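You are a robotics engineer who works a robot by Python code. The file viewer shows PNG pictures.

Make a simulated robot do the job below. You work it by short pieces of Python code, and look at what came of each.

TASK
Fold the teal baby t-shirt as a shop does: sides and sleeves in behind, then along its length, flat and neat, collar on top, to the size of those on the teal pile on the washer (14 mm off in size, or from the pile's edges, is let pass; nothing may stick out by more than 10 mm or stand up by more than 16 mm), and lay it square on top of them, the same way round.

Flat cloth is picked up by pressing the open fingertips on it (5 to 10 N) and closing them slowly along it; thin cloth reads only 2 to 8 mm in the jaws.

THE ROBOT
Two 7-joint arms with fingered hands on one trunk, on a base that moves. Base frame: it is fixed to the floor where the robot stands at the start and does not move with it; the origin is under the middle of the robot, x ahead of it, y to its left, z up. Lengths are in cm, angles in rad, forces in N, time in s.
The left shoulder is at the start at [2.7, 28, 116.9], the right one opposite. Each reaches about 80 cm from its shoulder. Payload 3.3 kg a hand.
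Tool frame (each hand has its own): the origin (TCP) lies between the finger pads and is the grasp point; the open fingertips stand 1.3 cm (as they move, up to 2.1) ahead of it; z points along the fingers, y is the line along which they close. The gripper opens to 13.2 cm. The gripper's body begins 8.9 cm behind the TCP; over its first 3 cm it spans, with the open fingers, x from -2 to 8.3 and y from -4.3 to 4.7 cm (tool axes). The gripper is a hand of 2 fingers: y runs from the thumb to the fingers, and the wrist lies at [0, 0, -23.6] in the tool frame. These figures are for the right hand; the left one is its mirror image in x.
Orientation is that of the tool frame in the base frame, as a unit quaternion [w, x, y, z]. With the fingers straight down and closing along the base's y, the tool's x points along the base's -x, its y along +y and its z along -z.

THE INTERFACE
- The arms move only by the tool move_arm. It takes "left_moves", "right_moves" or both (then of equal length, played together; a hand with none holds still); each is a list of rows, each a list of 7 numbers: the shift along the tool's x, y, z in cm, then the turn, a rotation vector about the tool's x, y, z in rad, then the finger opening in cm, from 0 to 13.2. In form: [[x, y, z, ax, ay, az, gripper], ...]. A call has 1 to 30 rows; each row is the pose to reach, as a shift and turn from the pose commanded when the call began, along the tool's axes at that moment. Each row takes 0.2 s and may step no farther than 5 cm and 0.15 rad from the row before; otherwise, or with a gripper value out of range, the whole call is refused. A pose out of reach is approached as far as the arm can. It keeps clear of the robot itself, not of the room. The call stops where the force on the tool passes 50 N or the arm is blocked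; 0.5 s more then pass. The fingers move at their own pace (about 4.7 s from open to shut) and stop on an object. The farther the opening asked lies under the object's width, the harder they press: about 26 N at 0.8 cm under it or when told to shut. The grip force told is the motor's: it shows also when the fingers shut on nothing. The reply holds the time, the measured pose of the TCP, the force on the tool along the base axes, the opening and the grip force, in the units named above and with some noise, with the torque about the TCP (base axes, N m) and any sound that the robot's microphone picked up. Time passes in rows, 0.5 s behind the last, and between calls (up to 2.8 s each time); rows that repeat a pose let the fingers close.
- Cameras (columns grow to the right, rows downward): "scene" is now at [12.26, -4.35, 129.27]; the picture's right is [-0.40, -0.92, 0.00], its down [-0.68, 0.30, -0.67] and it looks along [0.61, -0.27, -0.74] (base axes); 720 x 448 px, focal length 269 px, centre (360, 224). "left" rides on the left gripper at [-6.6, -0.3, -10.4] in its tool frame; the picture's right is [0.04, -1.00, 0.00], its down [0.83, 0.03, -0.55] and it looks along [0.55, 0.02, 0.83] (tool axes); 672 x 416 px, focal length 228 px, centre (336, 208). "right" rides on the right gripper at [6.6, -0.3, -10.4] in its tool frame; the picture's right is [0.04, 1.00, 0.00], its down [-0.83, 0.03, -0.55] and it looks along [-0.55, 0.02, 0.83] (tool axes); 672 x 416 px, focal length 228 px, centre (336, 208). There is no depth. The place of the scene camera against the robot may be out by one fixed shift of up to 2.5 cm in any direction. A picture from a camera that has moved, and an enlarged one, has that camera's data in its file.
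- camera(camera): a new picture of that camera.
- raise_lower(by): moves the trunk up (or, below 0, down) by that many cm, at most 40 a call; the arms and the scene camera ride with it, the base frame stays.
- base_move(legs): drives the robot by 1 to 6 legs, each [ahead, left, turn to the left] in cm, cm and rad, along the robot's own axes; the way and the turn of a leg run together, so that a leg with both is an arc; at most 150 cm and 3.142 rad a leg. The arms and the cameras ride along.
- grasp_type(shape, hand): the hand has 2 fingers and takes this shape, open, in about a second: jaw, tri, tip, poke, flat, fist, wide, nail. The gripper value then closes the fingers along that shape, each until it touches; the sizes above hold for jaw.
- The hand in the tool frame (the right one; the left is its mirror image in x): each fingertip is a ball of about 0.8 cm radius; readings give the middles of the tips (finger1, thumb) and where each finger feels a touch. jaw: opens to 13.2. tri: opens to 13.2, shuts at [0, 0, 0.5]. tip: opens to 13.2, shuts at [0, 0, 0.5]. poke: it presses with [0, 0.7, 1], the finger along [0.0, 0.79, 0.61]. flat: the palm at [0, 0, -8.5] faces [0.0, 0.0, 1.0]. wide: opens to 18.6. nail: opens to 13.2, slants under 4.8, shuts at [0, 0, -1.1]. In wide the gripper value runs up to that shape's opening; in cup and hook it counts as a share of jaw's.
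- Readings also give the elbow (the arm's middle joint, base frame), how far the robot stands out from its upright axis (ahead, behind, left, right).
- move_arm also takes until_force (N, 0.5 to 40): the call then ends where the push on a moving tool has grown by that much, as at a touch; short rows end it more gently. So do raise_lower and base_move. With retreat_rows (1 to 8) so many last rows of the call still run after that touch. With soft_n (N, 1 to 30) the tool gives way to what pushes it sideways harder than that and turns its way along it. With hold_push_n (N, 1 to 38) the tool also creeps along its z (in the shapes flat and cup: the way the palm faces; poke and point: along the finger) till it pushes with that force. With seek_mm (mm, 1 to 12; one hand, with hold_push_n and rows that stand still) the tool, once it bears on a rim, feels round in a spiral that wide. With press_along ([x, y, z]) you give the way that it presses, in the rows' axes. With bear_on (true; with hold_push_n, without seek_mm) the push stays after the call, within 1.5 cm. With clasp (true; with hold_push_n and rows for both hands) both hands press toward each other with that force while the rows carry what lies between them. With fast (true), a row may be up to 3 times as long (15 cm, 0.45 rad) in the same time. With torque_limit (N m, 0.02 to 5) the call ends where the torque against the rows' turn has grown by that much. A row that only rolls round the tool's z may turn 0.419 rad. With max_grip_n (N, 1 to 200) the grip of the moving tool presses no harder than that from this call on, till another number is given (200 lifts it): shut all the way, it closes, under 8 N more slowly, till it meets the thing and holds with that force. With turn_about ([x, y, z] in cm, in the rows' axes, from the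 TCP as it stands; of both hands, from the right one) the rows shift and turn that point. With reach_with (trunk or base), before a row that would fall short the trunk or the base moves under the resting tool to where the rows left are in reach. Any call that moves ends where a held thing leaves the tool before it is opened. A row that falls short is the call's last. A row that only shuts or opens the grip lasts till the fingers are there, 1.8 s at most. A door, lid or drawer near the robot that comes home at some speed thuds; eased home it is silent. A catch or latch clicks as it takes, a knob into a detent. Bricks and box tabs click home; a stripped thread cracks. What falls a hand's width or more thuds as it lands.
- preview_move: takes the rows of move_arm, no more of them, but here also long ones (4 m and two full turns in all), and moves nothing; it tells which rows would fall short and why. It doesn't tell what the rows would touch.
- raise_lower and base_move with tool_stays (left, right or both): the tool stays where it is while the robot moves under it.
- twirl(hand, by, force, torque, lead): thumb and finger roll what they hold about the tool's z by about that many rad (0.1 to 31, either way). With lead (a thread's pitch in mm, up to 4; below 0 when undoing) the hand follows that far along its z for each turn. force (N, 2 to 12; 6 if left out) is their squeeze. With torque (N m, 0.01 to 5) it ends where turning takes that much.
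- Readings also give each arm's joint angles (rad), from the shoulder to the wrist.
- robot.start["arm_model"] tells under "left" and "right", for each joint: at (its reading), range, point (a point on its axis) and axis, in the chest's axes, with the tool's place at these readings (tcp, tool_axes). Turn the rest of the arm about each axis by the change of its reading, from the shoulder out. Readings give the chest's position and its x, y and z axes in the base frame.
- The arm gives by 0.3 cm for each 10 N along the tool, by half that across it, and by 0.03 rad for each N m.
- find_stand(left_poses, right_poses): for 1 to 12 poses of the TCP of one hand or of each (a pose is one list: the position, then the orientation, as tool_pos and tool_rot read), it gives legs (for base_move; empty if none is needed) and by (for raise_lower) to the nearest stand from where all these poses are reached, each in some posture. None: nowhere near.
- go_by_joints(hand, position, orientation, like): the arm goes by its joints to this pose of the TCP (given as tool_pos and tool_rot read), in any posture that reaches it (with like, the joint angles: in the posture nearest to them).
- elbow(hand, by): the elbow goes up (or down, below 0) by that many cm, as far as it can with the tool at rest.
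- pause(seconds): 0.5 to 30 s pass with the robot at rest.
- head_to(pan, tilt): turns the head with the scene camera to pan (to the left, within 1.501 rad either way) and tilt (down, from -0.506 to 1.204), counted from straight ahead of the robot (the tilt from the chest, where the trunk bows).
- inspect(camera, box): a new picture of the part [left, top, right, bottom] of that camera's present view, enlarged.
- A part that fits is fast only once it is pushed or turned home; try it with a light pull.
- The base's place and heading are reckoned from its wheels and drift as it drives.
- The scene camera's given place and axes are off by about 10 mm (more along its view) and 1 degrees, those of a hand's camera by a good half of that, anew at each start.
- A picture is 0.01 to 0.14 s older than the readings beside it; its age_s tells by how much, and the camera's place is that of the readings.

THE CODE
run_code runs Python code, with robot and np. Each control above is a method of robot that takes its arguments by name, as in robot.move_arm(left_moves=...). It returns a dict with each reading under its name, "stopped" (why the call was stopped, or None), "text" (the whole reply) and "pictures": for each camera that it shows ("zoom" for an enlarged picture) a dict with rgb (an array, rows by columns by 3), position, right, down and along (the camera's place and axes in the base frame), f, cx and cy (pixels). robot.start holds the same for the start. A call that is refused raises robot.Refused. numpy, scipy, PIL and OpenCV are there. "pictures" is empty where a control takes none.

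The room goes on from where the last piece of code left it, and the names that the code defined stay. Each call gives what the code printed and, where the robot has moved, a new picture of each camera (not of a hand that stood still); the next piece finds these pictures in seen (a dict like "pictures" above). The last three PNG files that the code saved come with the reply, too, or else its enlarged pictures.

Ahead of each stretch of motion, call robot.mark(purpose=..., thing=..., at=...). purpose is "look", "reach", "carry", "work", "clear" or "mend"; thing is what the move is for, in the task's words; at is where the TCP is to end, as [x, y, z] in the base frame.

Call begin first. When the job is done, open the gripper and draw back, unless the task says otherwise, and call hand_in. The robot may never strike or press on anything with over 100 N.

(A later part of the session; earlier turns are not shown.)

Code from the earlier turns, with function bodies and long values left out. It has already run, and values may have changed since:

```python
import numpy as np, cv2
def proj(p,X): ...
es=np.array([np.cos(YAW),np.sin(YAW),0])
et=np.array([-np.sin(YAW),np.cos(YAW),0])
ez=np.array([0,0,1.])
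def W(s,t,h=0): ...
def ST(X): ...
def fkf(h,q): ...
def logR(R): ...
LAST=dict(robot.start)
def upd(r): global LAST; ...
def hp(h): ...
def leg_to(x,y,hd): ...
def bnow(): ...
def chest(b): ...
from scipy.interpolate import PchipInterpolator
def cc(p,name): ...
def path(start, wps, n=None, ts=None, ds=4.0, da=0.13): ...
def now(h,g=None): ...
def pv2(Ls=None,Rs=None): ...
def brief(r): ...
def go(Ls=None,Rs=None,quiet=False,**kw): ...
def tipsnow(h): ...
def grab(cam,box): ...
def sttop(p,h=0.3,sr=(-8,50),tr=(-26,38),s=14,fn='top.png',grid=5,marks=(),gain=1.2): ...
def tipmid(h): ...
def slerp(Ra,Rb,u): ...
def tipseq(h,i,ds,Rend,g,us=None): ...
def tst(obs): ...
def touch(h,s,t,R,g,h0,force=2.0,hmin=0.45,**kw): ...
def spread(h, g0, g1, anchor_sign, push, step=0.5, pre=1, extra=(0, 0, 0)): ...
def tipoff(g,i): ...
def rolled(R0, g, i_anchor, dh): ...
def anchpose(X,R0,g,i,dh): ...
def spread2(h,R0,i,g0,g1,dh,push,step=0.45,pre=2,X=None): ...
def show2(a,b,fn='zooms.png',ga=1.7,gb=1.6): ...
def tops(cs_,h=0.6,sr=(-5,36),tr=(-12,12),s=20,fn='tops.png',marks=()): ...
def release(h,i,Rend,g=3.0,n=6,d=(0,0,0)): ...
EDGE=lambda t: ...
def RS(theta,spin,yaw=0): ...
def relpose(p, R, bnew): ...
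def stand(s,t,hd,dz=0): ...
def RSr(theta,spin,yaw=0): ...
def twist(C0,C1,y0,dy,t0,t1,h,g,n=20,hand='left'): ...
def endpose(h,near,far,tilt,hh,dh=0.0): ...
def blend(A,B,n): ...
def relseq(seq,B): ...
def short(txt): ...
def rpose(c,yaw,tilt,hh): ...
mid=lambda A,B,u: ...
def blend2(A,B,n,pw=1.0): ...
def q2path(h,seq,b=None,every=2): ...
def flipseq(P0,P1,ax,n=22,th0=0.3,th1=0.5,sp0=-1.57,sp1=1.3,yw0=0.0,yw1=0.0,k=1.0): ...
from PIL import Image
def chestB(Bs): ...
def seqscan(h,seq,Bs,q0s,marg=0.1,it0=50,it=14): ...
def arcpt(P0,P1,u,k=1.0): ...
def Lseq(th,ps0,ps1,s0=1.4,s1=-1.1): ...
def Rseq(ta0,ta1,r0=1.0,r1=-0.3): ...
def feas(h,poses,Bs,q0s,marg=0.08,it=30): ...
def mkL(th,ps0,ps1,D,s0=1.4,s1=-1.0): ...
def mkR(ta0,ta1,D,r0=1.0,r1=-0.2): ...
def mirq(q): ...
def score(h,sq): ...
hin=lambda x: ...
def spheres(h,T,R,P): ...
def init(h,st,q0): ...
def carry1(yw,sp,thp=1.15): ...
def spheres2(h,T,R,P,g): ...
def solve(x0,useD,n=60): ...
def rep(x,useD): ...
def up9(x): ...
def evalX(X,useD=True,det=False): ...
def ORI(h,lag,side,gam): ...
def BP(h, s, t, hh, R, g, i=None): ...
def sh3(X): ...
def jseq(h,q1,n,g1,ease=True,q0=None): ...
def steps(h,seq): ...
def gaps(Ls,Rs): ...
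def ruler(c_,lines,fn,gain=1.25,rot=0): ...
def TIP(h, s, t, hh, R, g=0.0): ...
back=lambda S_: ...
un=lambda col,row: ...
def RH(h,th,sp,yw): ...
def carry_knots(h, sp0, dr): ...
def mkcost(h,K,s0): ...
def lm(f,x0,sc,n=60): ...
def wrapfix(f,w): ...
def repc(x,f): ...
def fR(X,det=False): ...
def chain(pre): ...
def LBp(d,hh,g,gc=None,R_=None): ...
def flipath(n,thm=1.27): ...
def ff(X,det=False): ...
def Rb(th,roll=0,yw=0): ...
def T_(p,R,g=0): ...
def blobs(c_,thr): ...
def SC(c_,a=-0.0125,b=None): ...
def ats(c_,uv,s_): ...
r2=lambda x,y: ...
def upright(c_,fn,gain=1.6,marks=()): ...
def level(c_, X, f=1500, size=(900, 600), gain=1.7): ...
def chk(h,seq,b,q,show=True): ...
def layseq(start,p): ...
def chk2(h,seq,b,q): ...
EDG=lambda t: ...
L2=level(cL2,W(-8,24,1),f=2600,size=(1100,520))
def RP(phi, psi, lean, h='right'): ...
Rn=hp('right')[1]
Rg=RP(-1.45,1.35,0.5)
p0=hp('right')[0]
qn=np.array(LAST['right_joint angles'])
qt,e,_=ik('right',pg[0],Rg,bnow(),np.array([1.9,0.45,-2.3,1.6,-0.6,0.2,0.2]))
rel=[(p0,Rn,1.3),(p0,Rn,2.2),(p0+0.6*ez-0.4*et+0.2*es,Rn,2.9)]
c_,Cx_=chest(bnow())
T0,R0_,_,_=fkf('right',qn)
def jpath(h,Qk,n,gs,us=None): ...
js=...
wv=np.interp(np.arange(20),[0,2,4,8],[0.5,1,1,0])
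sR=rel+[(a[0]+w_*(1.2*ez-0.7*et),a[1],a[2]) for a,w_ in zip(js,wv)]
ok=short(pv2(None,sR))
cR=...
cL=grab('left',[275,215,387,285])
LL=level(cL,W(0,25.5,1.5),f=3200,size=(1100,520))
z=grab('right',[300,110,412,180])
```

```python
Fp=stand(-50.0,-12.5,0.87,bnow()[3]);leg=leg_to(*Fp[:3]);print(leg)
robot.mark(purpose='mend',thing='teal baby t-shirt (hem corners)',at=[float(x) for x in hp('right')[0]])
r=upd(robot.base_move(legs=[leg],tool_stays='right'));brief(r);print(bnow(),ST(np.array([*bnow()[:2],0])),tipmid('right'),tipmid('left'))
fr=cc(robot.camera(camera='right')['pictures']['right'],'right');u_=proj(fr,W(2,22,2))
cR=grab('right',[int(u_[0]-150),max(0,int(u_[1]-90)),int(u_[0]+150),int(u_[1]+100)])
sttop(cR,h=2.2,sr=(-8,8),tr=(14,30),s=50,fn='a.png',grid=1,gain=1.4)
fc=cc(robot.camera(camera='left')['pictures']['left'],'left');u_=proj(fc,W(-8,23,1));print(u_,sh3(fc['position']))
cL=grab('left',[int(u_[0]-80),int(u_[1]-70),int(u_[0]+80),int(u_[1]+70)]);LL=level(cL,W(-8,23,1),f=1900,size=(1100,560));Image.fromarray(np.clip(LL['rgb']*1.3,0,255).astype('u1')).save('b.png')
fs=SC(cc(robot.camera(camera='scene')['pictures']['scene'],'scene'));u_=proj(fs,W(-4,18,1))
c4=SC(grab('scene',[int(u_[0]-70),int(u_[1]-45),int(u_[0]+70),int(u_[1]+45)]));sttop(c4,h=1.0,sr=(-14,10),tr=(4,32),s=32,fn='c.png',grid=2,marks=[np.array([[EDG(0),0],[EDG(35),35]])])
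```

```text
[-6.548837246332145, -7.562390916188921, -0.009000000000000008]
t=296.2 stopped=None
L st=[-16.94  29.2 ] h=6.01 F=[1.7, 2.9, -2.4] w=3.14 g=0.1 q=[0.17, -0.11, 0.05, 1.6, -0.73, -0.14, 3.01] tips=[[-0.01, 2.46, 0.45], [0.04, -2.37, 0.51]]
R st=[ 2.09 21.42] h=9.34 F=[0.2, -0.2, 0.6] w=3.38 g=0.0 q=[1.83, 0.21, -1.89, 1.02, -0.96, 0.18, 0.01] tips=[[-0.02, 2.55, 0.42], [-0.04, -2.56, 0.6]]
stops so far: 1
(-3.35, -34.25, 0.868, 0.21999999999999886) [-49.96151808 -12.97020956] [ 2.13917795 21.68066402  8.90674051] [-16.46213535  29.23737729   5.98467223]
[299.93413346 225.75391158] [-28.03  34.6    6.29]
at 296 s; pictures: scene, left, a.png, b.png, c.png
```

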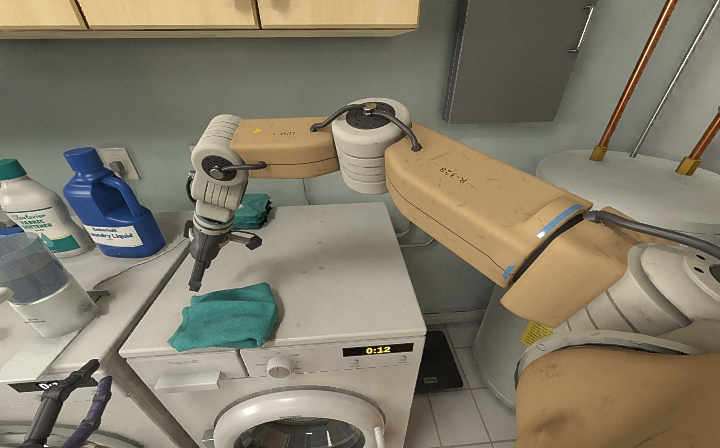

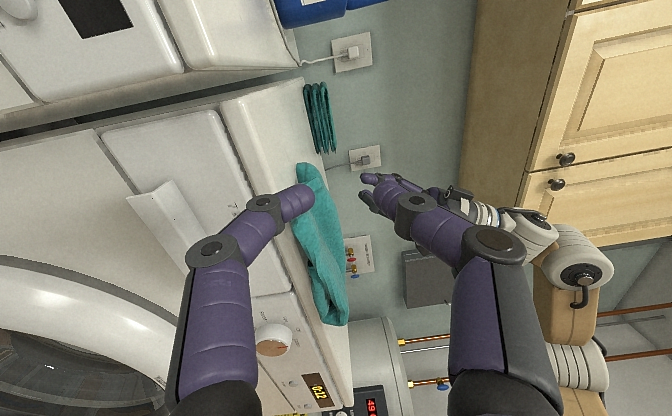

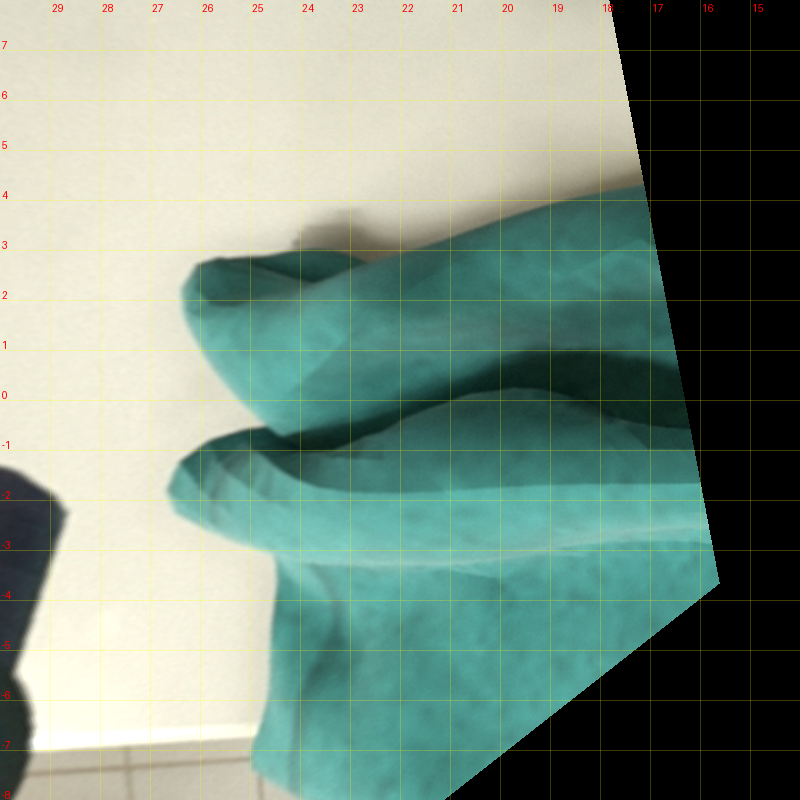

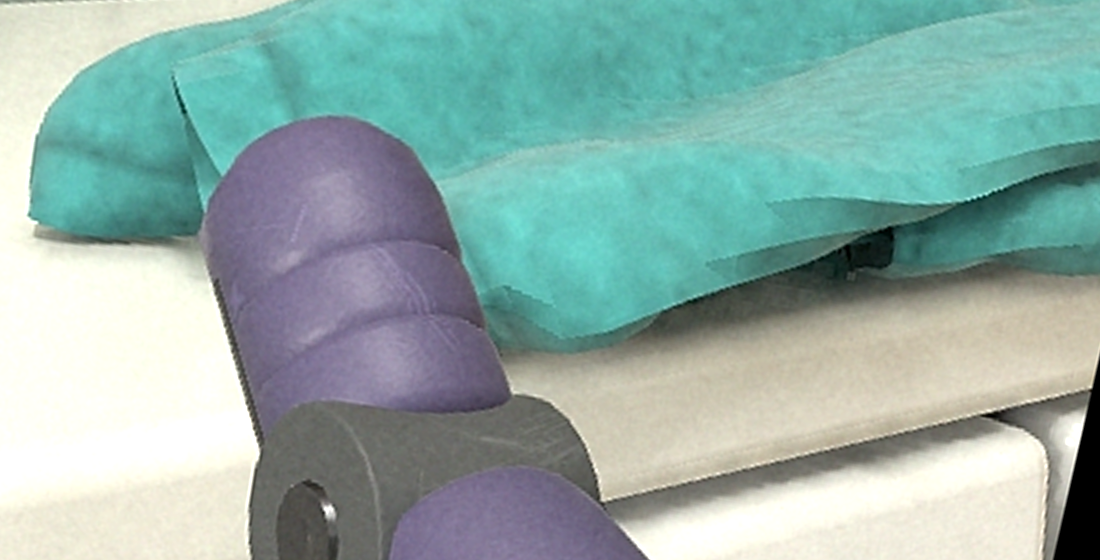

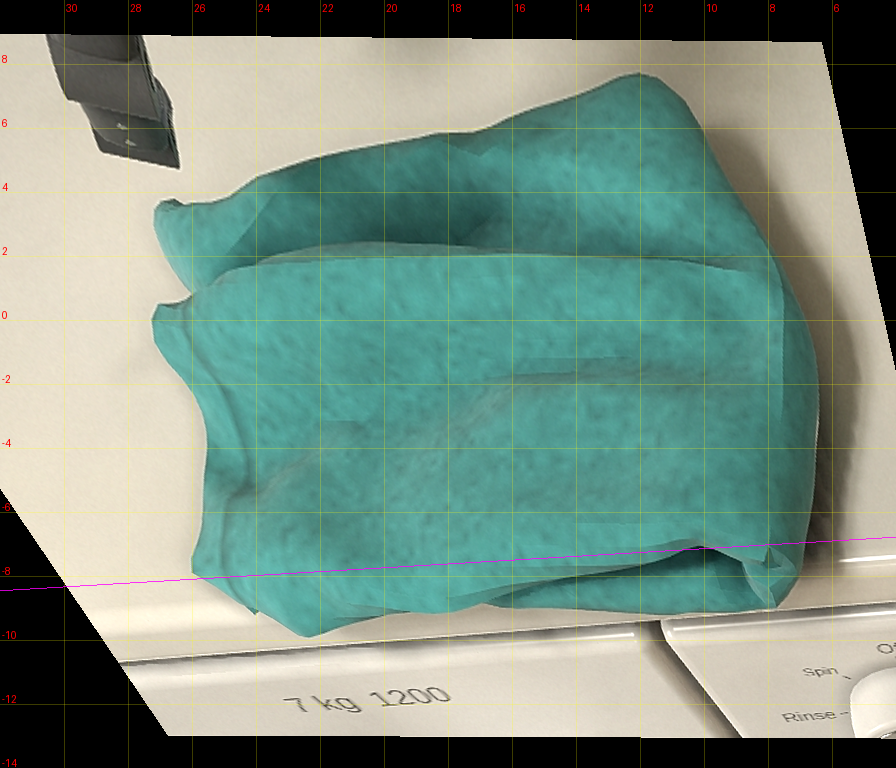

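```python
print(tst([(LL,575,335),(c4,*proj(c4,W(-9.85,22.35,1.0)))]))
def RS(h,pitch,yaw,ang):
    # fingers toward azimuth yaw (work frame), pitched down; ang: where the camera stands (0 top, +pi/2 toward +t, -pi/2 toward -t)
    z=np.cos(pitch)*(np.cos(yaw)*es+np.sin(yaw)*et)-np.sin(pitch)*ez;l=np.cross(ez,z);l/=np.linalg.norm(l);up=np.cross(z,l)
    cx=np.cos(ang)*up+np.sin(ang)*l;x=cx if h=='right' else -cx
    return np.c_[x,np.cross(z,x),z]
print(np.linalg.norm(logR(RS('left',0,0.1,1.45)@hp('left')[1].T)),np.linalg.norm(logR(RS('left',0.33,0.28,-1.37)@ORI('left',0.2,0.33,1.72).T)))
RL0=RS('left',0.3,0.15,1.35)
sL=path(now('left'),[T_((-13.5,24.5,2.2),RL0,3.4),T_((-9,22.5,0.6),RL0,3.4)],n=8)
sL1=path(sL[-1],[T_((-8.8,22,4),RS('left',0.3,0.17,1.1),0),T_((-8.3,19.5,9.5),RS('left',0.3,0.2,0.7),0),T_((-7.6,15,13.5),RS('left',0.3,0.22,0.25),0)],n=12)
print(short(pv2(sL+sL1,None)))
q=chk('left',(sL+sL1)[1::2],bnow(),np.array(LAST['left_joint angles']))
Fe=stand(-48.3,-26.5,0.868,bnow()[3])
sL2=path(T_((-6,1.5,13.5),RS('left',0.3,0.22,0.25)),[T_((-5.8,-4,11),RS('left',0.3,0.25,-0.4),0),T_((-5.6,-9,6),RS('left',0.3,0.28,-0.95),0),T_((-5.4,-12,2),RS('left',0.33,0.28,-1.3),0),T_((-5,-18,2),RS('left',0.33,0.28,-1.3),0)],n=14)
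q=chk('left',sL2[1::2],Fe,q)
```

```text
(array([-9.19, 23.11,  0.36]), array([0.29, 0.29]))
0.050033903513414586 0.35162140951150256
[('left', '8', " meet the robot's body")]
[[-16.51  27.33   4.61   0.     0.12  -0.18   0.05   1.68  -0.72  -0.35   2.95 -60.23   9.15   3.84]
 [-15.18  25.59   3.27   0.01   0.11  -0.24  -0.02   1.72  -0.61  -0.54   2.88 -59.11   7.64   4.19]
 [-13.25  23.99   1.97   0.01   0.12  -0.3   -0.1    1.68  -0.46  -0.64   2.76 -57.54   6.43   4.81]
 [ -9.43  22.44   0.73   0.01   0.19  -0.36  -0.15   1.51  -0.32  -0.56   2.64 -55.18   6.28   5.82]
 [ -9.29  22.12   3.23   0.     0.19  -0.34  -0.24   1.59  -0.25  -0.63   2.52 -55.31   6.72   5.71]
 [ -9.09  21.42   5.82   0.     0.21  -0.31  -0.34   1.66  -0.15  -0.71   2.37 -55.25   7.3    5.69]
 [ -8.86  20.17   8.45   0.     0.24  -0.29  -0.46   1.72  -0.03  -0.78   2.21 -54.97   7.95   5.79]
 [ -8.6   18.72  10.53   0.     0.29  -0.27  -0.59   1.76   0.12  -0.84   2.04 -54.53   8.95   5.99]
 [ -8.32  16.96  12.27   0.01   0.35  -0.25  -0.73   1.78   0.28  -0.9    1.87 -53.81  10.17   6.38]
 [ -8.02  14.91  13.63   0.01   0.42  -0.23  -0.88   1.78   0.45  -0.94   1.7  -52.76  11.46   7.07]]
[[ -6.35  -0.66  13.04   0.01   0.5   -0.19  -1.06   1.76   0.61  -0.95   1.52 -50.54  -0.35   7.64]
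 [ -6.27  -2.8   11.93   0.01   0.57  -0.18  -1.23   1.71   0.76  -0.95   1.34 -49.67   0.74   8.42]
 [ -6.18  -5.01  10.47   0.     0.63  -0.19  -1.39   1.64   0.88  -0.95   1.17 -48.58   1.08   9.29]
 [ -6.1   -7.33   8.18   0.01   0.67  -0.23  -1.54   1.53   0.96  -0.94   1.03 -47.57   0.57   9.97]
 [ -5.99  -9.54   5.51   0.01   0.69  -0.28  -1.68   1.41   1.    -0.94   0.91 -46.74  -0.49  10.46]
 [ -5.85 -11.47   2.31   0.     0.7   -0.32  -1.78   1.27   0.96  -0.93   0.84 -46.21  -1.65  10.76]
 [ -5.41 -18.12   2.15   7.36   0.8   -0.36  -2.05   1.25   1.02  -1.11   0.97 -44.69  -1.22  12.34]]
at 296 s; pictures: scene
```

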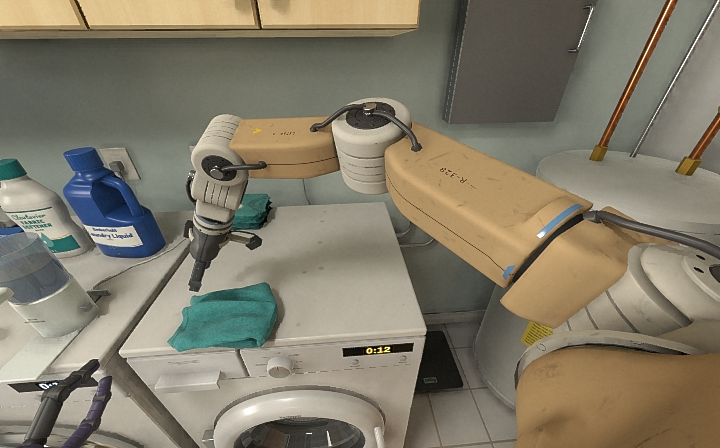

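```python
RL0=RS('left',0.3,-0.18,1.4)
sL=path(now('left'),[T_((-13.5,24.5,2.0),RL0,3.4),T_((-9,22.7,0.4),RL0,3.4)],n=8)
sL1=path(sL[-1],[T_((-8.8,22,4),RS('left',0.3,-0.15,1.1),0),T_((-8.3,19.5,9.5),RS('left',0.3,-0.1,0.7),0),T_((-7.6,15,13.5),RS('left',0.3,-0.05,0.25),0)],n=12)
print(short(pv2(sL+sL1,None)))
q=chk('left',(sL+sL1)[1::2],bnow(),np.array(LAST['left_joint angles']))
Fe=stand(-48.3,-28,0.868,bnow()[3])
sL2=path(T_((-6,0,13.5),RS('left',0.3,-0.05,0.25)),[T_((-5.8,-4,11),RS('left',0.3,0.0,-0.4),0),T_((-5.6,-9,6),RS('left',0.3,0.05,-0.95),0),T_((-5.4,-12,2),RS('left',0.33,0.1,-1.3),0),T_((-5,-16,2),RS('left',0.33,0.1,-1.3),0)],n=14)
q=chk('left',sL2[1::2],Fe,q)
```

```text
[('left', '4, 5, 6', " meet the robot's body")]
[[-16.6   27.58   4.74   0.     0.22  -0.2    0.23   1.57  -0.99  -0.35   2.96 -58.2   10.93   4.52]
 [-15.46  26.     3.4    0.01   0.31  -0.24   0.29   1.51  -1.12  -0.53   2.96 -55.92  11.83   5.48]
 [-13.73  24.44   2.01   0.01   0.4   -0.26   0.27   1.41  -1.16  -0.66   2.96 -53.97  13.25   6.62]
 [ -9.42  22.78   0.53   0.02   0.44  -0.31   0.21   1.23  -0.95  -0.62   2.76 -51.99  12.72   7.7 ]
 [ -9.31  22.41   2.77   0.     0.43  -0.31   0.14   1.34  -0.93  -0.65   2.68 -52.22  12.39   7.51]
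 [ -9.14  21.71   5.26   0.     0.41  -0.31   0.06   1.45  -0.91  -0.7    2.59 -52.35  12.07   7.39]
 [ -8.9   20.49   8.06   0.     0.4   -0.31  -0.03   1.56  -0.86  -0.76   2.5  -52.33  11.68   7.35]
 [ -8.63  19.    10.34   0.     0.4   -0.3   -0.13   1.65  -0.79  -0.82   2.38 -52.38  11.45   7.3 ]
 [ -8.34  17.18  12.19   0.01   0.4   -0.29  -0.25   1.72  -0.69  -0.87   2.24 -52.47  11.42   7.24]
 [ -8.03  15.02  13.63   0.01   0.4   -0.26  -0.4    1.77  -0.54  -0.92   2.07 -52.67  11.65   7.14]]
[[ -6.36  -1.24  13.08   0.01   0.42  -0.19  -0.55   1.79  -0.39  -0.9    1.87 -51.92  -1.79   6.83]
 [ -6.29  -2.78  12.03   0.01   0.45  -0.12  -0.73   1.79  -0.21  -0.88   1.66 -52.64  -0.22   6.75]
 [ -6.21  -4.54  10.7    0.01   0.49  -0.07  -0.91   1.77  -0.01  -0.85   1.44 -52.87   1.14   6.98]
 [ -6.13  -6.74   8.62   0.01   0.54  -0.05  -1.12   1.72   0.21  -0.82   1.21 -52.54   1.85   7.37]
 [ -6.03  -9.02   6.13   0.01   0.58  -0.06  -1.31   1.64   0.41  -0.78   1.   -51.71   1.83   7.83]
 [ -5.92 -10.81   2.81   0.01   0.61  -0.11  -1.47   1.51   0.55  -0.76   0.82 -50.55   1.01   8.29]
 [ -5.42 -16.04   2.15   0.03   0.6   -0.26  -1.61   1.37   0.7   -0.78   0.7  -48.38  -2.97   8.96]]
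at 296 s; pictures: scene
```

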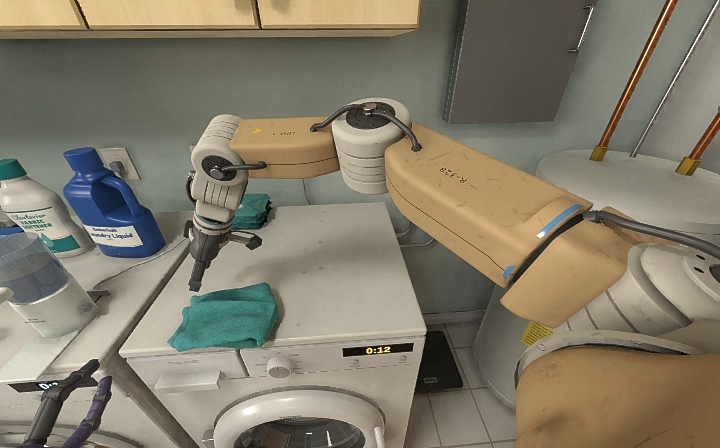

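```python
for pi_ in (0.12,0.25):
  for yw in (-0.1,0.05):
    for an in (1.1,1.3):
        RL0=RS('left',pi_,yw,an)
        sL=path(now('left'),[T_((-13.5,24.5,2.0),RL0,3.4),T_((-8.5,22.7,0.4),RL0,3.4)],n=8)
        sL1=path(sL[-1],[T_((-8.5,22,4),RS('left',0.2,yw,0.9),0),T_((-8.3,19.5,9.5),RS('left',0.25,-0.03,0.6),0),T_((-7.6,15,13.5),RS('left',0.3,0,0.2),0)],n=12)
        E,Q=chk2('left',sL+sL1,bnow(),np.array(LAST['left_joint angles']))
        print(pi_,yw,an,short(pv2(sL+sL1,None)),Q[7].round(2))
```

```text
0.12 -0.1 1.1 every row is in reach [ 0.38 -0.15 -0.11  1.19 -0.71 -0.18  2.57]
0.12 -0.1 1.3 every row is in reach [ 0.37 -0.2  -0.02  1.18 -0.77 -0.22  2.71]
0.12 0.05 1.1 every row is in reach [ 0.26 -0.24 -0.13  1.31 -0.52 -0.23  2.49]
0.12 0.05 1.3 every row is in reach [ 0.25 -0.28 -0.06  1.31 -0.56 -0.25  2.64]
0.25 -0.1 1.1 every row is in reach [ 0.38 -0.18 -0.1   1.29 -0.72 -0.41  2.63]
0.25 -0.1 1.3 every row is in reach [ 0.38 -0.24  0.    1.28 -0.77 -0.46  2.74]
0.25 0.05 1.1 every row is in reach [ 0.27 -0.26 -0.14  1.41 -0.49 -0.46  2.52]
0.25 0.05 1.3 every row is in reach [ 0.26 -0.32 -0.06  1.4  -0.53 -0.48  2.65]
at 296 s; pictures: scene
```

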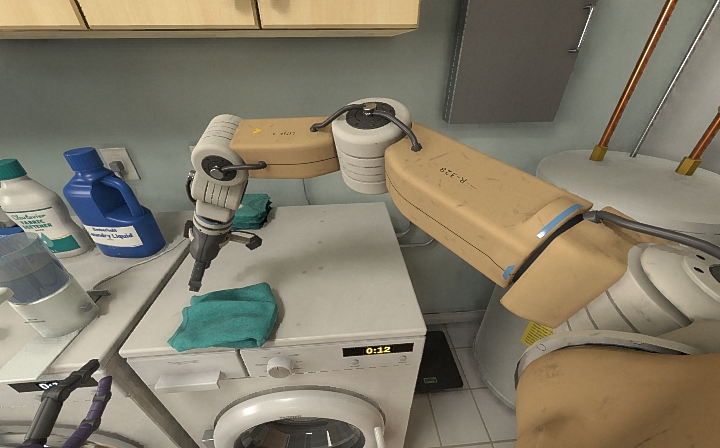

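```python
RL0=RS('left',0.12,-0.18,1.1)
li=0 if (RL0@tipoff(3.4,0))[2]<0 else 1;print('lower ball',li)
sL=path(now('left'),[BP('left',-14.5,25.3,0.8,slerp(hp('left')[1],RL0,0.7),3.3,li),BP('left',-11.8,23.4,-1.2,RL0,3.3,li)],n=6)
sR=path(now('right'),[T_((2.2,23.7,4.8),Rg,2.8)],n=6)
print(short(pv2(sL,sR)),steps('left',sL))
robot.mark(purpose='mend',thing='teal baby t-shirt (hem corners)',at=[float(x) for x in sL[-1][0]])
r=go(sL,sR);print([sh3(x) for x in tipsnow('left')],[sh3(x) for x in tipsnow('right')])
def lookL(X,half=(90,70),f=1500,size=(1100,560),fn='b.png',lines=(),gain=1.3,cam='left'):
    fc=cc(robot.camera(camera=cam)['pictures'][cam],cam);u_=proj(fc,X)
    box=[int(max(0,u_[0]-half[0])),int(max(0,u_[1]-half[1])),int(min(672,u_[0]+half[0])),int(min(416,u_[1]+half[1]))]
    c=grab(cam,box);L=level(c,X,f=f,size=size);ruler(L,lines,fn,gain);return L
def lookS(X,half=(70,45)):
    fs=SC(cc(robot.camera(camera='scene')['pictures']['scene'],'scene'));u_=proj(fs,X)
    return SC(grab('scene',[int(max(0,u_[0]-half[0])),int(max(0,u_[1]-half[1])),int(min(720,u_[0]+half[0])),int(min(448,u_[1]+half[1]))]))
LL2=lookL(W(-9,22.5,0.6),half=(100,100),f=1300)
c4=lookS(W(-7,23,1),(45,30));Image.fromarray(np.clip(c4['rgb']*1.2,0,255).astype('u1')).save('c.png')
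cR=grab('right',[230,100,450,240]);Image.fromarray(np.rot90(np.clip(cR['rgb']*1.4,0,255).astype('u1'),2)).save('a.png')
```

```text
lower ball 0
every row is in reach (np.float64(2.44), np.float64(0.078))
t=298.4 stopped=None
L st=[-12.25  22.38] h=0.99 F=[2.2, 2.7, -1.9] w=3.23 g=0.3 q=[0.34, -0.07, -0.11, 1.32, -0.85, -0.18, 2.7] tips=[[-0.01, 2.46, 0.45], [-0.07, -2.48, 0.52]]
R st=[ 2.07 23.46] h=5.21 F=[0.2, 0.0, 0.7] w=2.81 g=0.0 q=[1.73, 0.11, -1.93, 0.84, -0.88, 0.2, -0.03] tips=[[-0.02, 2.09, 0.47], [-0.03, -2.2, 0.54]]
left joints allow a turn about the tool's z of: [6.283, -0.349]
right joints allow a turn about the tool's z of: [5.411, -3.491]
stops so far: 1
[array([-11.87,  23.44,  -1.24]), array([-11.68,  21.2 ,   3.16])] [array([ 0.06, 23.53,  4.47]), array([ 4.29, 23.92,  5.1 ])]
at 298 s; pictures: scene, right, left, b.png, c.png, a.png
```

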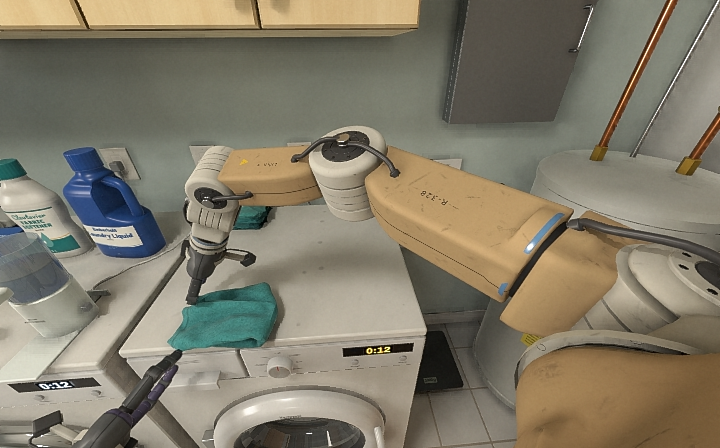

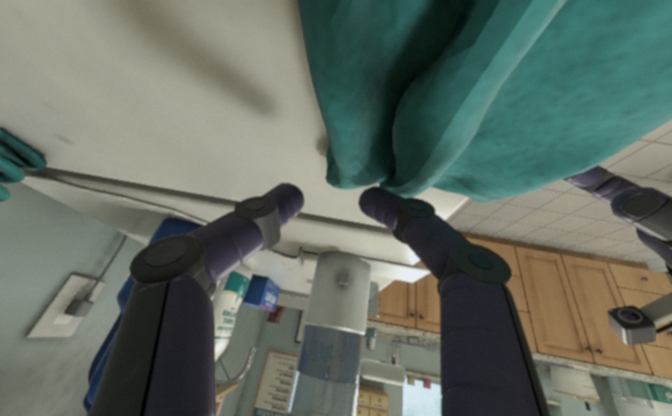

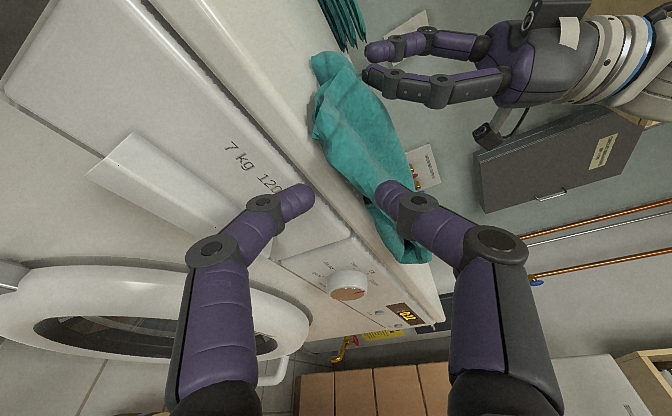

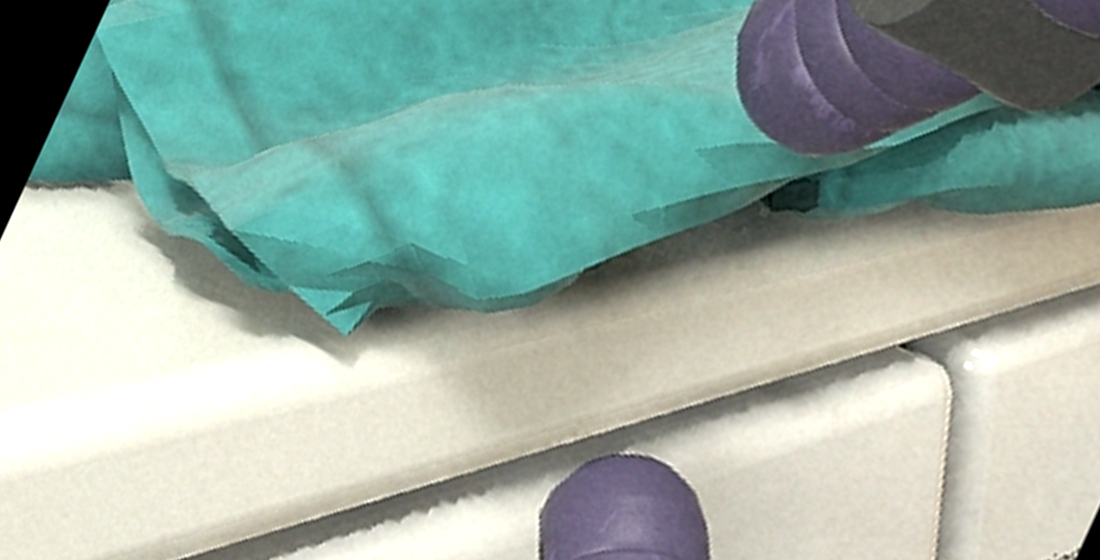

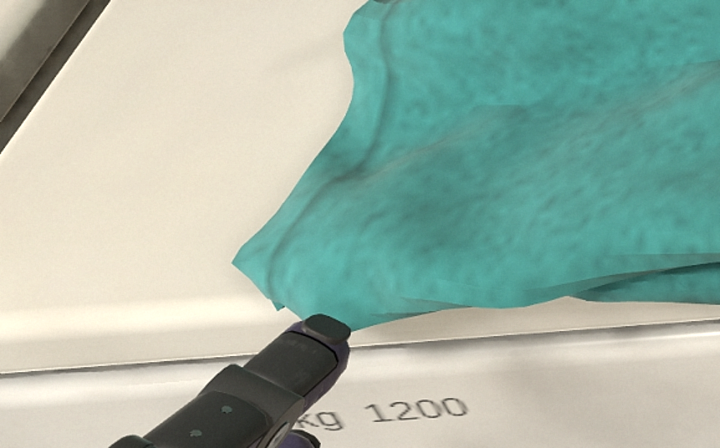

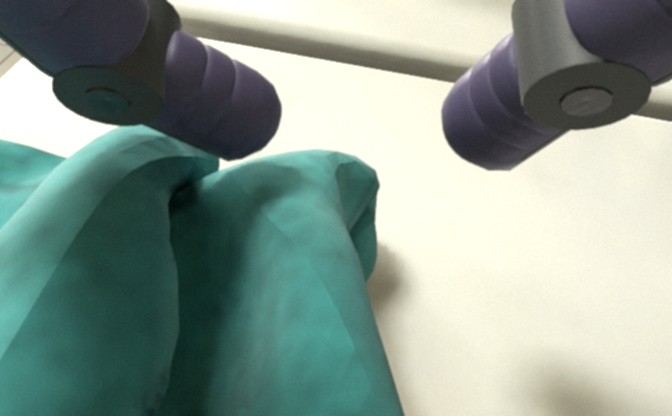

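```python
print('tip',tst([(LL2,347,333),(c4,277,309)]),tst([(LL2,347,333),(L2,523,346)]))
print('bulge',tst([(LL2,490,300),(c4,335,331)]),tst([(LL2,490,305),(LL,575,337)]))
print('drawer corner',tst([(LL2,912,348),(LL,1000,415)]))
print('shoulder',tst([(LL2,790,195),(LL,870,248)]))
ruler(LL2,[[W(EDG(t_),t_,0) for t_ in (10,30)],[W(EDG(t_)-0.4,t_,-1) for t_ in (10,30)],[W(EDG(t_)-0.4,t_,-2) for t_ in (10,30)],[W(-9,23,0)],[W(-9,23,1)],[W(-9,22,0)],[W(-9,21,0)]],'b.png',1.1)
print([sh3(x) for x in tipsnow('left')],tst([(LL2,625,535),(c4,300,445)]))
```

```text
tip (array([-8.58, 24.78,  0.2 ]), array([0.07, 0.07])) (array([-8.29, 24.72,  0.15]), array([0.01, 0.01]))
bulge (array([-9.03, 23.09,  0.27]), array([0.27, 0.27])) (array([-10.22,  23.96,   0.89]), array([0., 0.]))
drawer corner (array([-7.81, 15.11, -2.02]), array([0., 0.]))
shoulder (array([-7.21, 17.26,  0.62]), array([0.04, 0.04]))
[array([-11.87,  23.44,  -1.24]), array([-11.68,  21.2 ,   3.16])] (array([-11.36,  23.12,  -1.34]), array([0.07, 0.07]))
at 298 s; pictures: b.png
```

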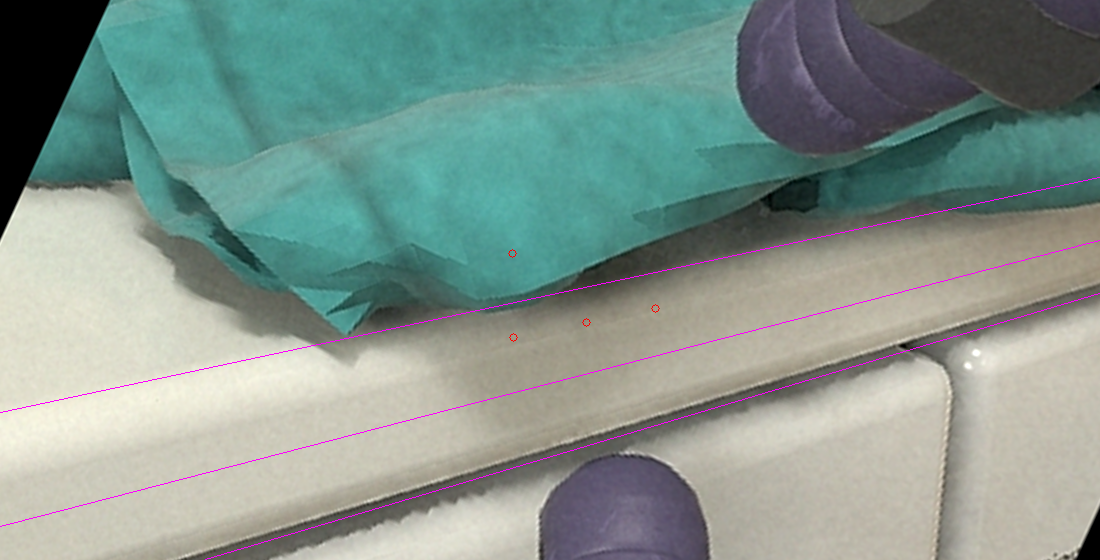

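```python
RL0=RS('left',0.27,-0.18,1.12);Rg=RP(-1.43,1.58,0.55)
sL=path(now('left',3.3),[BP('left',-9.7,23.3,-1.1,RL0,3.3,0),BP('left',-9.3,23.15,-0.2,RL0,3.2,0),BP('left',-8.95,23.05,0.7,RL0,3.0,0),BP('left',-8.3,22.9,1.05,RL0,2.8,0)],n=8,ts=[3,5,6.5,8])
sR=path(now('right',2.8),[T_((2.35,24.2,3.0),Rg,2.7),T_((2.3,24.4,1.5),Rg,2.7)],n=8)
print(short(pv2(sL,sR)),steps('left',sL))
robot.mark(purpose='mend',thing='teal baby t-shirt (hem corners)',at=[float(x) for x in sL[-1][0]])
r=go(sL,sR,until_force=5);print([sh3(x) for x in tipsnow('left')],[sh3(x) for x in tipsnow('right')])
LL3=lookL(W(-7,22.5,1.6),half=(110,120),f=1000)
c4=lookS(W(-3,23,1),(55,36));Image.fromarray(np.clip(c4['rgb']*1.2,0,255).astype('u1')).save('c.png')
cR=grab('right',[230,100,450,240]);Image.fromarray(np.rot90(np.clip(cR['rgb']*1.4,0,255).astype('u1'),2)).save('a.png')
```

```text
every row is in reach (np.float64(1.11), np.float64(0.052))
t=301.8 stopped=None
L st=[-8.33 21.93] h=3.01 F=[2.4, 2.4, -1.9] w=2.94 g=0.0 q=[0.48, -0.13, -0.16, 1.31, -0.81, -0.45, 2.8] tips=[[-0.01, 2.24, 0.44], [-0.01, -2.22, 0.41]]
R st=[ 2.3  24.16] h=1.92 F=[0.2, 0.2, 0.7] w=2.81 g=0.1 q=[1.62, 0.1, -1.94, 0.69, -0.77, 0.34, -0.12] tips=[[-0.02, 2.09, 0.47], [-0.03, -2.2, 0.54]]
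left joints allow a turn about the tool's z of: [6.283, -0.175]
right joints allow a turn about the tool's z of: [3.665, -3.316]
stops so far: 1
[array([-8.26, 22.93,  0.96]), array([-7.59, 20.81,  4.82])] [array([ 0.23, 24.17,  1.37]), array([ 4.47, 24.72,  1.64])]
at 302 s; pictures: scene, right, left, b.png, c.png, a.png
```

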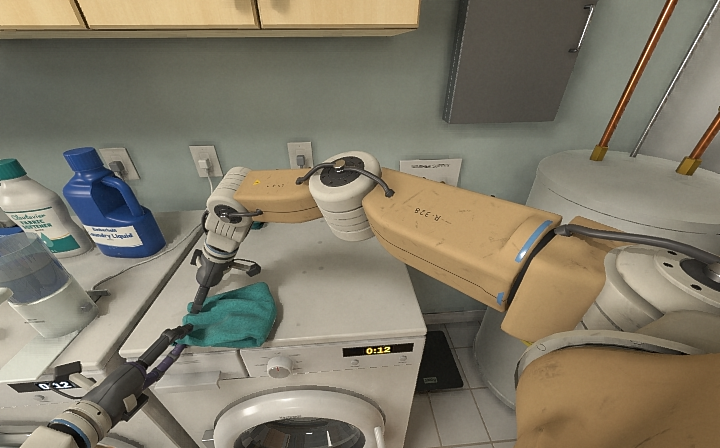

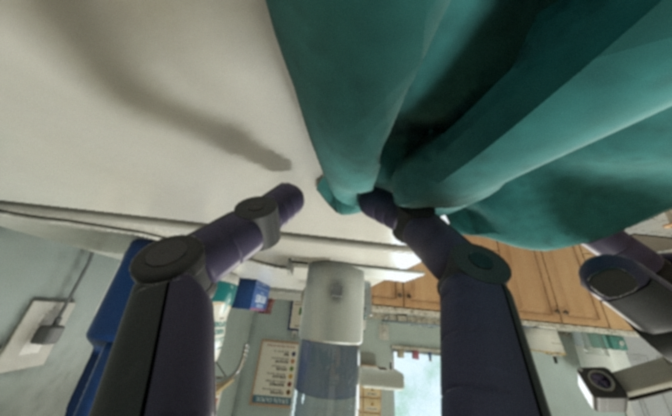

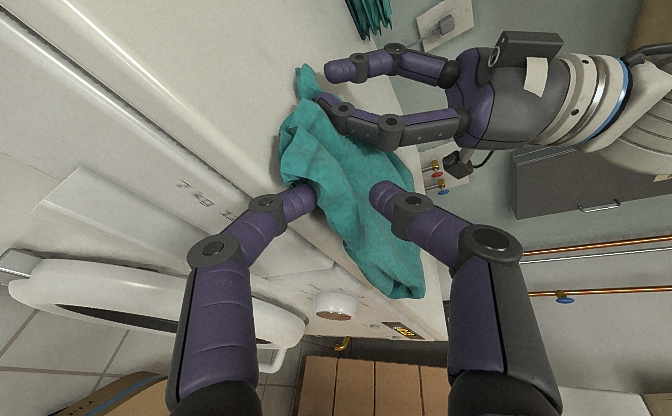

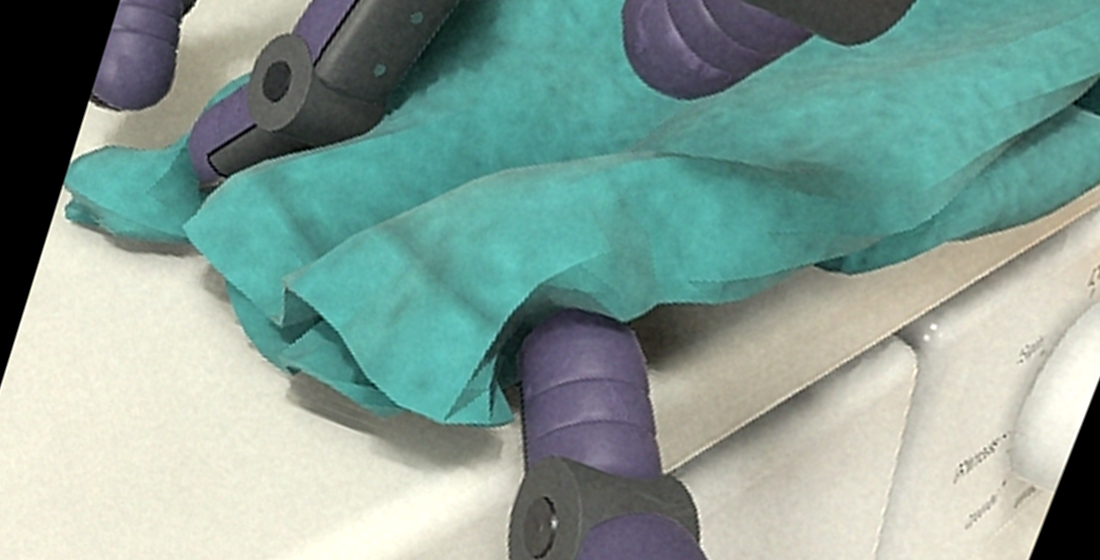

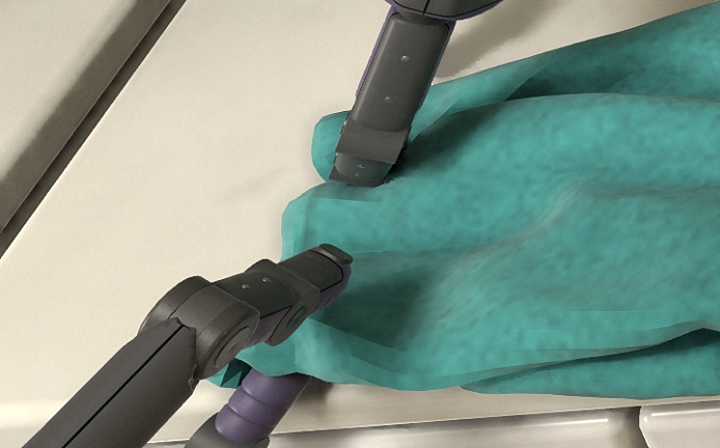

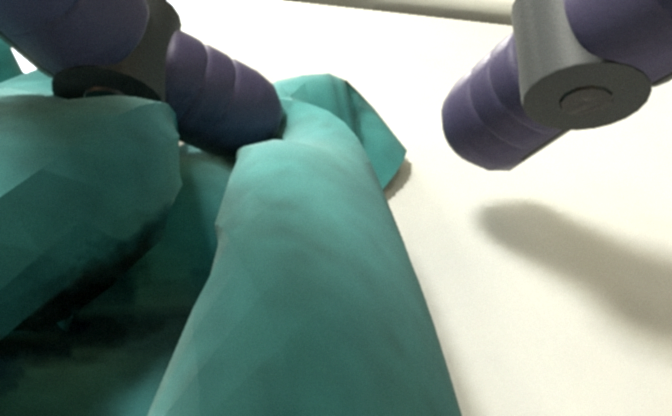

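```python
Ra=RS('left',0.48,-0.18,1.15)
RL1=RS('left',0.42,-0.18,1.15)
sL=[BP('left',-8.2,22.9,1.0,slerp(RL0,Ra,0.5),2.6,0),BP('left',-8.1,22.85,1.0,Ra,2.1,0),BP('left',-8.05,22.8,1.0,Ra,1.6,0),BP('left',-8.05,22.8,1.0,Ra,1.25,0)]
sL+=[BP('left',-8.05,22.8,1.0,Ra,g_,0)[:2]+(0,) for g_ in (0.8,0.4,0.2,0.2,0.2,0.2)]
nb=0  # near ball of the right hand stays put
sR=[BP('right',0.3,24.2,h_,Rg,g_,nb) for g_,h_ in ((2.3,1.3),(1.9,1.25),(1.5,1.25),(1.25,1.25))]+[BP('right',0.3,24.2,1.25,Rg,g_,nb)[:2]+(0,) for g_ in (0.8,0.4,0.2,0.2,0.2,0.2)]
ok=short(pv2(sL,sR));print(ok,steps('left',sL));print(q2path('left',sL)[-1].round(2))
if ok=='every row is in reach':
    robot.mark(purpose='mend',thing='teal baby t-shirt (hem corners)',at=[float(x) for x in sL[-1][0]])
    r=go(sL,sR,max_grip_n=18);print([sh3(x) for x in tipsnow('left')],[sh3(x) for x in tipsnow('right')])
    LL3=lookL(W(-7,22.5,1.6),half=(110,120),f=1000)
    c4=lookS(W(-3,23,1),(55,36));Image.fromarray(np.clip(c4['rgb']*1.2,0,255).astype('u1')).save('c.png')
    cR=grab('right',[230,100,450,240]);Image.fromarray(np.rot90(np.clip(cR['rgb']*1.4,0,255).astype('u1'),2)).save('a.png')
```

```text
every row is in reach (np.float64(0.32), np.float64(0.106))
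[ 0.57 -0.14 -0.18  1.29 -0.85 -0.69  2.93]
t=303.9 stopped=None
L st=[-8.22 22.51] h=1.96 F=[2.3, 2.0, -1.6] w=1.12 g=18.2 q=[0.56, -0.18, -0.14, 1.3, -0.86, -0.73, 2.9] tips=[[-0.01, 0.64, 0.22], [0.0, -1.02, 0.3]]
R st=[ 1.17 24.01] h=1.72 F=[0.5, -0.2, 1.7] w=0.00 g=18.1 q=[1.62, 0.14, -1.9, 0.79, -0.77, 0.27, -0.1] tips=[[0.04, 0.71, 0.63], [0.0, -1.01, 0.65]]
left_mean force: [2.22, 1.91, -1.49]
right_mean force: [0.66, -0.2, 2.13]
left joints allow a turn about the tool's z of: [6.283, 0.0]
right joints allow a turn about the tool's z of: [5.236, -3.491]
stops so far: 1
[array([-8.24, 22.79,  1.34]), array([-7.6 , 21.98,  2.65])] [array([ 0.47, 24.23,  1.12]), array([ 2.17, 24.47,  1.23])]
at 304 s; pictures: scene, right, left, b.png, c.png, a.png
```

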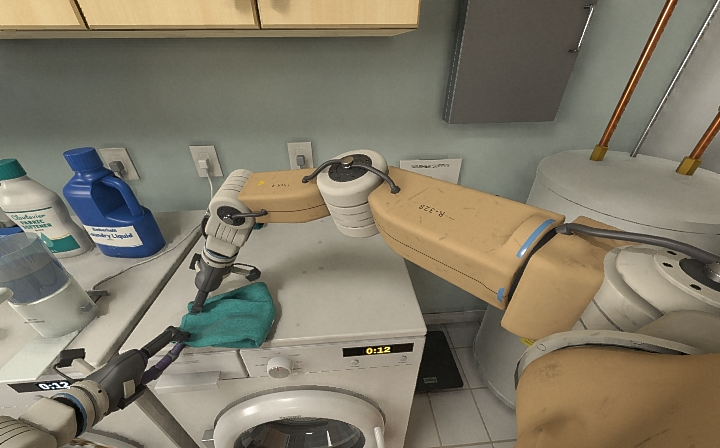

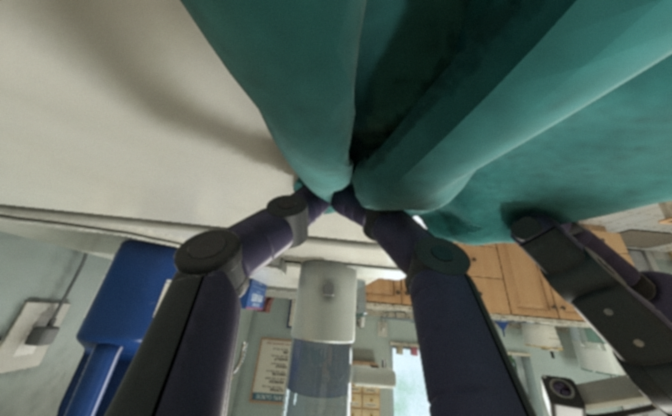

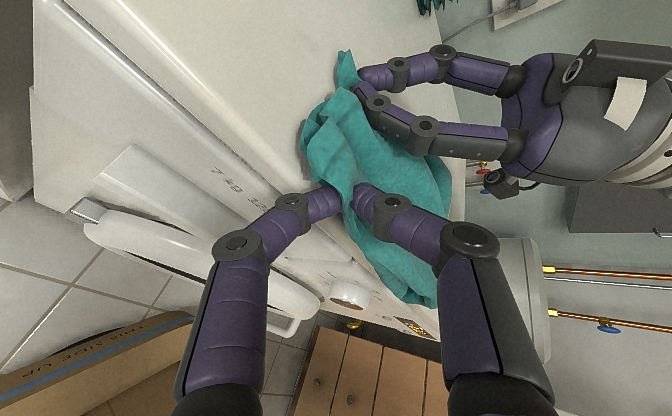

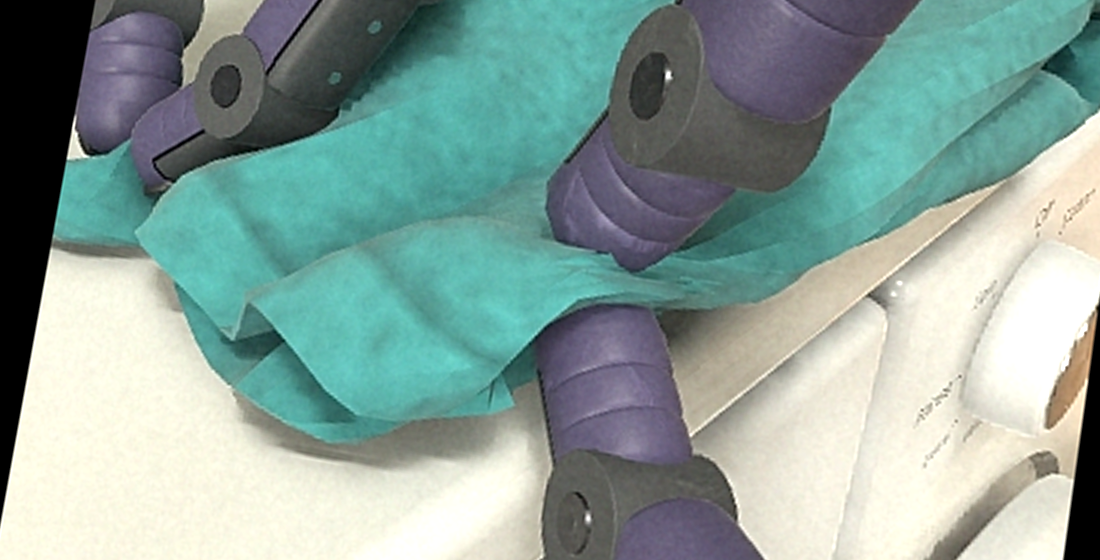

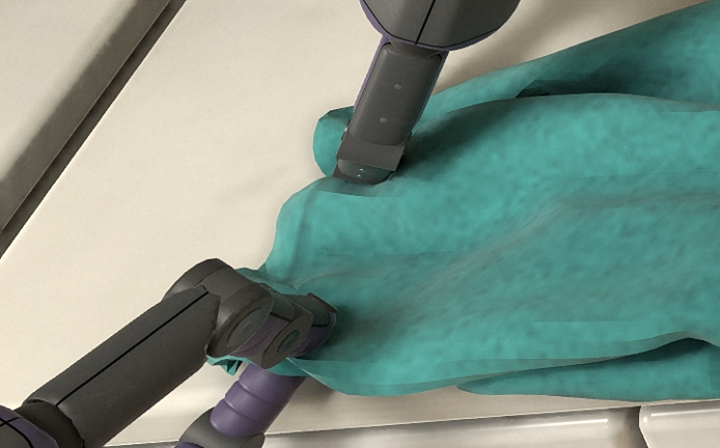

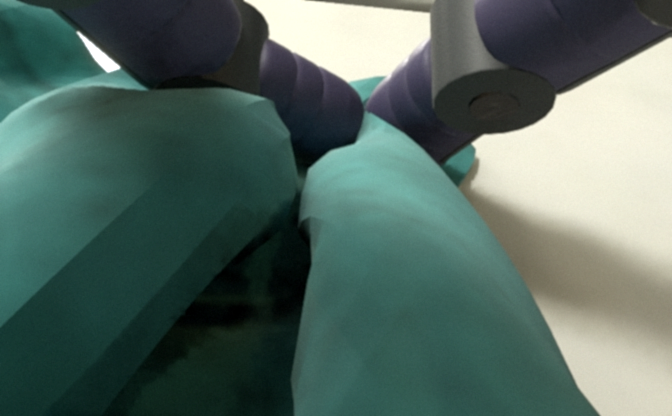

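```python
Rg1=RP(-1.1,1.58,0.55)
sL=path(now('left',0),[TIP('left',-8.2,22.0,3.8,RS('left',0.4,-0.17,1.05)),TIP('left',-8.4,21.2,6.5,RS('left',0.32,-0.14,0.9))],n=6)
sR=path(now('right',0),[TIP('right',1.6,24.0,3.0,RP(-1.35,1.58,0.55)),TIP('right',3.2,23.2,6.2,Rg1)],n=6)
ok=short(pv2(sL,sR));print(ok,steps('left',sL))
robot.mark(purpose='mend',thing='teal baby t-shirt (hem)',at=[float(x) for x in sR[-1][0]])
r=go(sL,sR);print(tipmid('left'),tipmid('right'))
LL3=lookL(W(-3,23,4.5),half=(140,130),f=1000,size=(1100,700))
c4=lookS(W(-2,19,3),(70,46));Image.fromarray(np.clip(c4['rgb']*1.2,0,255).astype('u1')).save('c.png')
cR=grab('right',[170,40,510,260]);Image.fromarray(np.rot90(np.clip(cR['rgb']*1.4,0,255).astype('u1'),2)).save('a.png')
```

```text
every row is in reach (np.float64(0.89), np.float64(0.048))
t=305.6 stopped=None
L st=[-8.66 21.29] h=6.47 F=[2.3, 2.6, -2.0] w=1.10 g=17.9 q=[0.48, -0.15, -0.19, 1.49, -0.82, -0.62, 2.72] tips=[[-0.01, 0.64, 0.22], [0.0, -1.02, 0.3]]
R st=[ 3.09 22.79] h=6.72 F=[-0.1, -0.1, 0.2] w=0.00 g=18.1 q=[1.76, 0.18, -2.0, 0.84, -0.78, 0.39, -0.36] tips=[[0.04, 0.71, 0.63], [0.0, -1.01, 0.65]]
left joints allow a turn about the tool's z of: [6.283, 0.0]
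right joints allow a turn about the tool's z of: [4.363, -3.142]
stops so far: 1
[-8.38945191 21.13208166  6.5348527 ] [ 3.22368404 23.16134038  6.19844521]
at 306 s; pictures: scene, right, left, b.png, c.png, a.png
```

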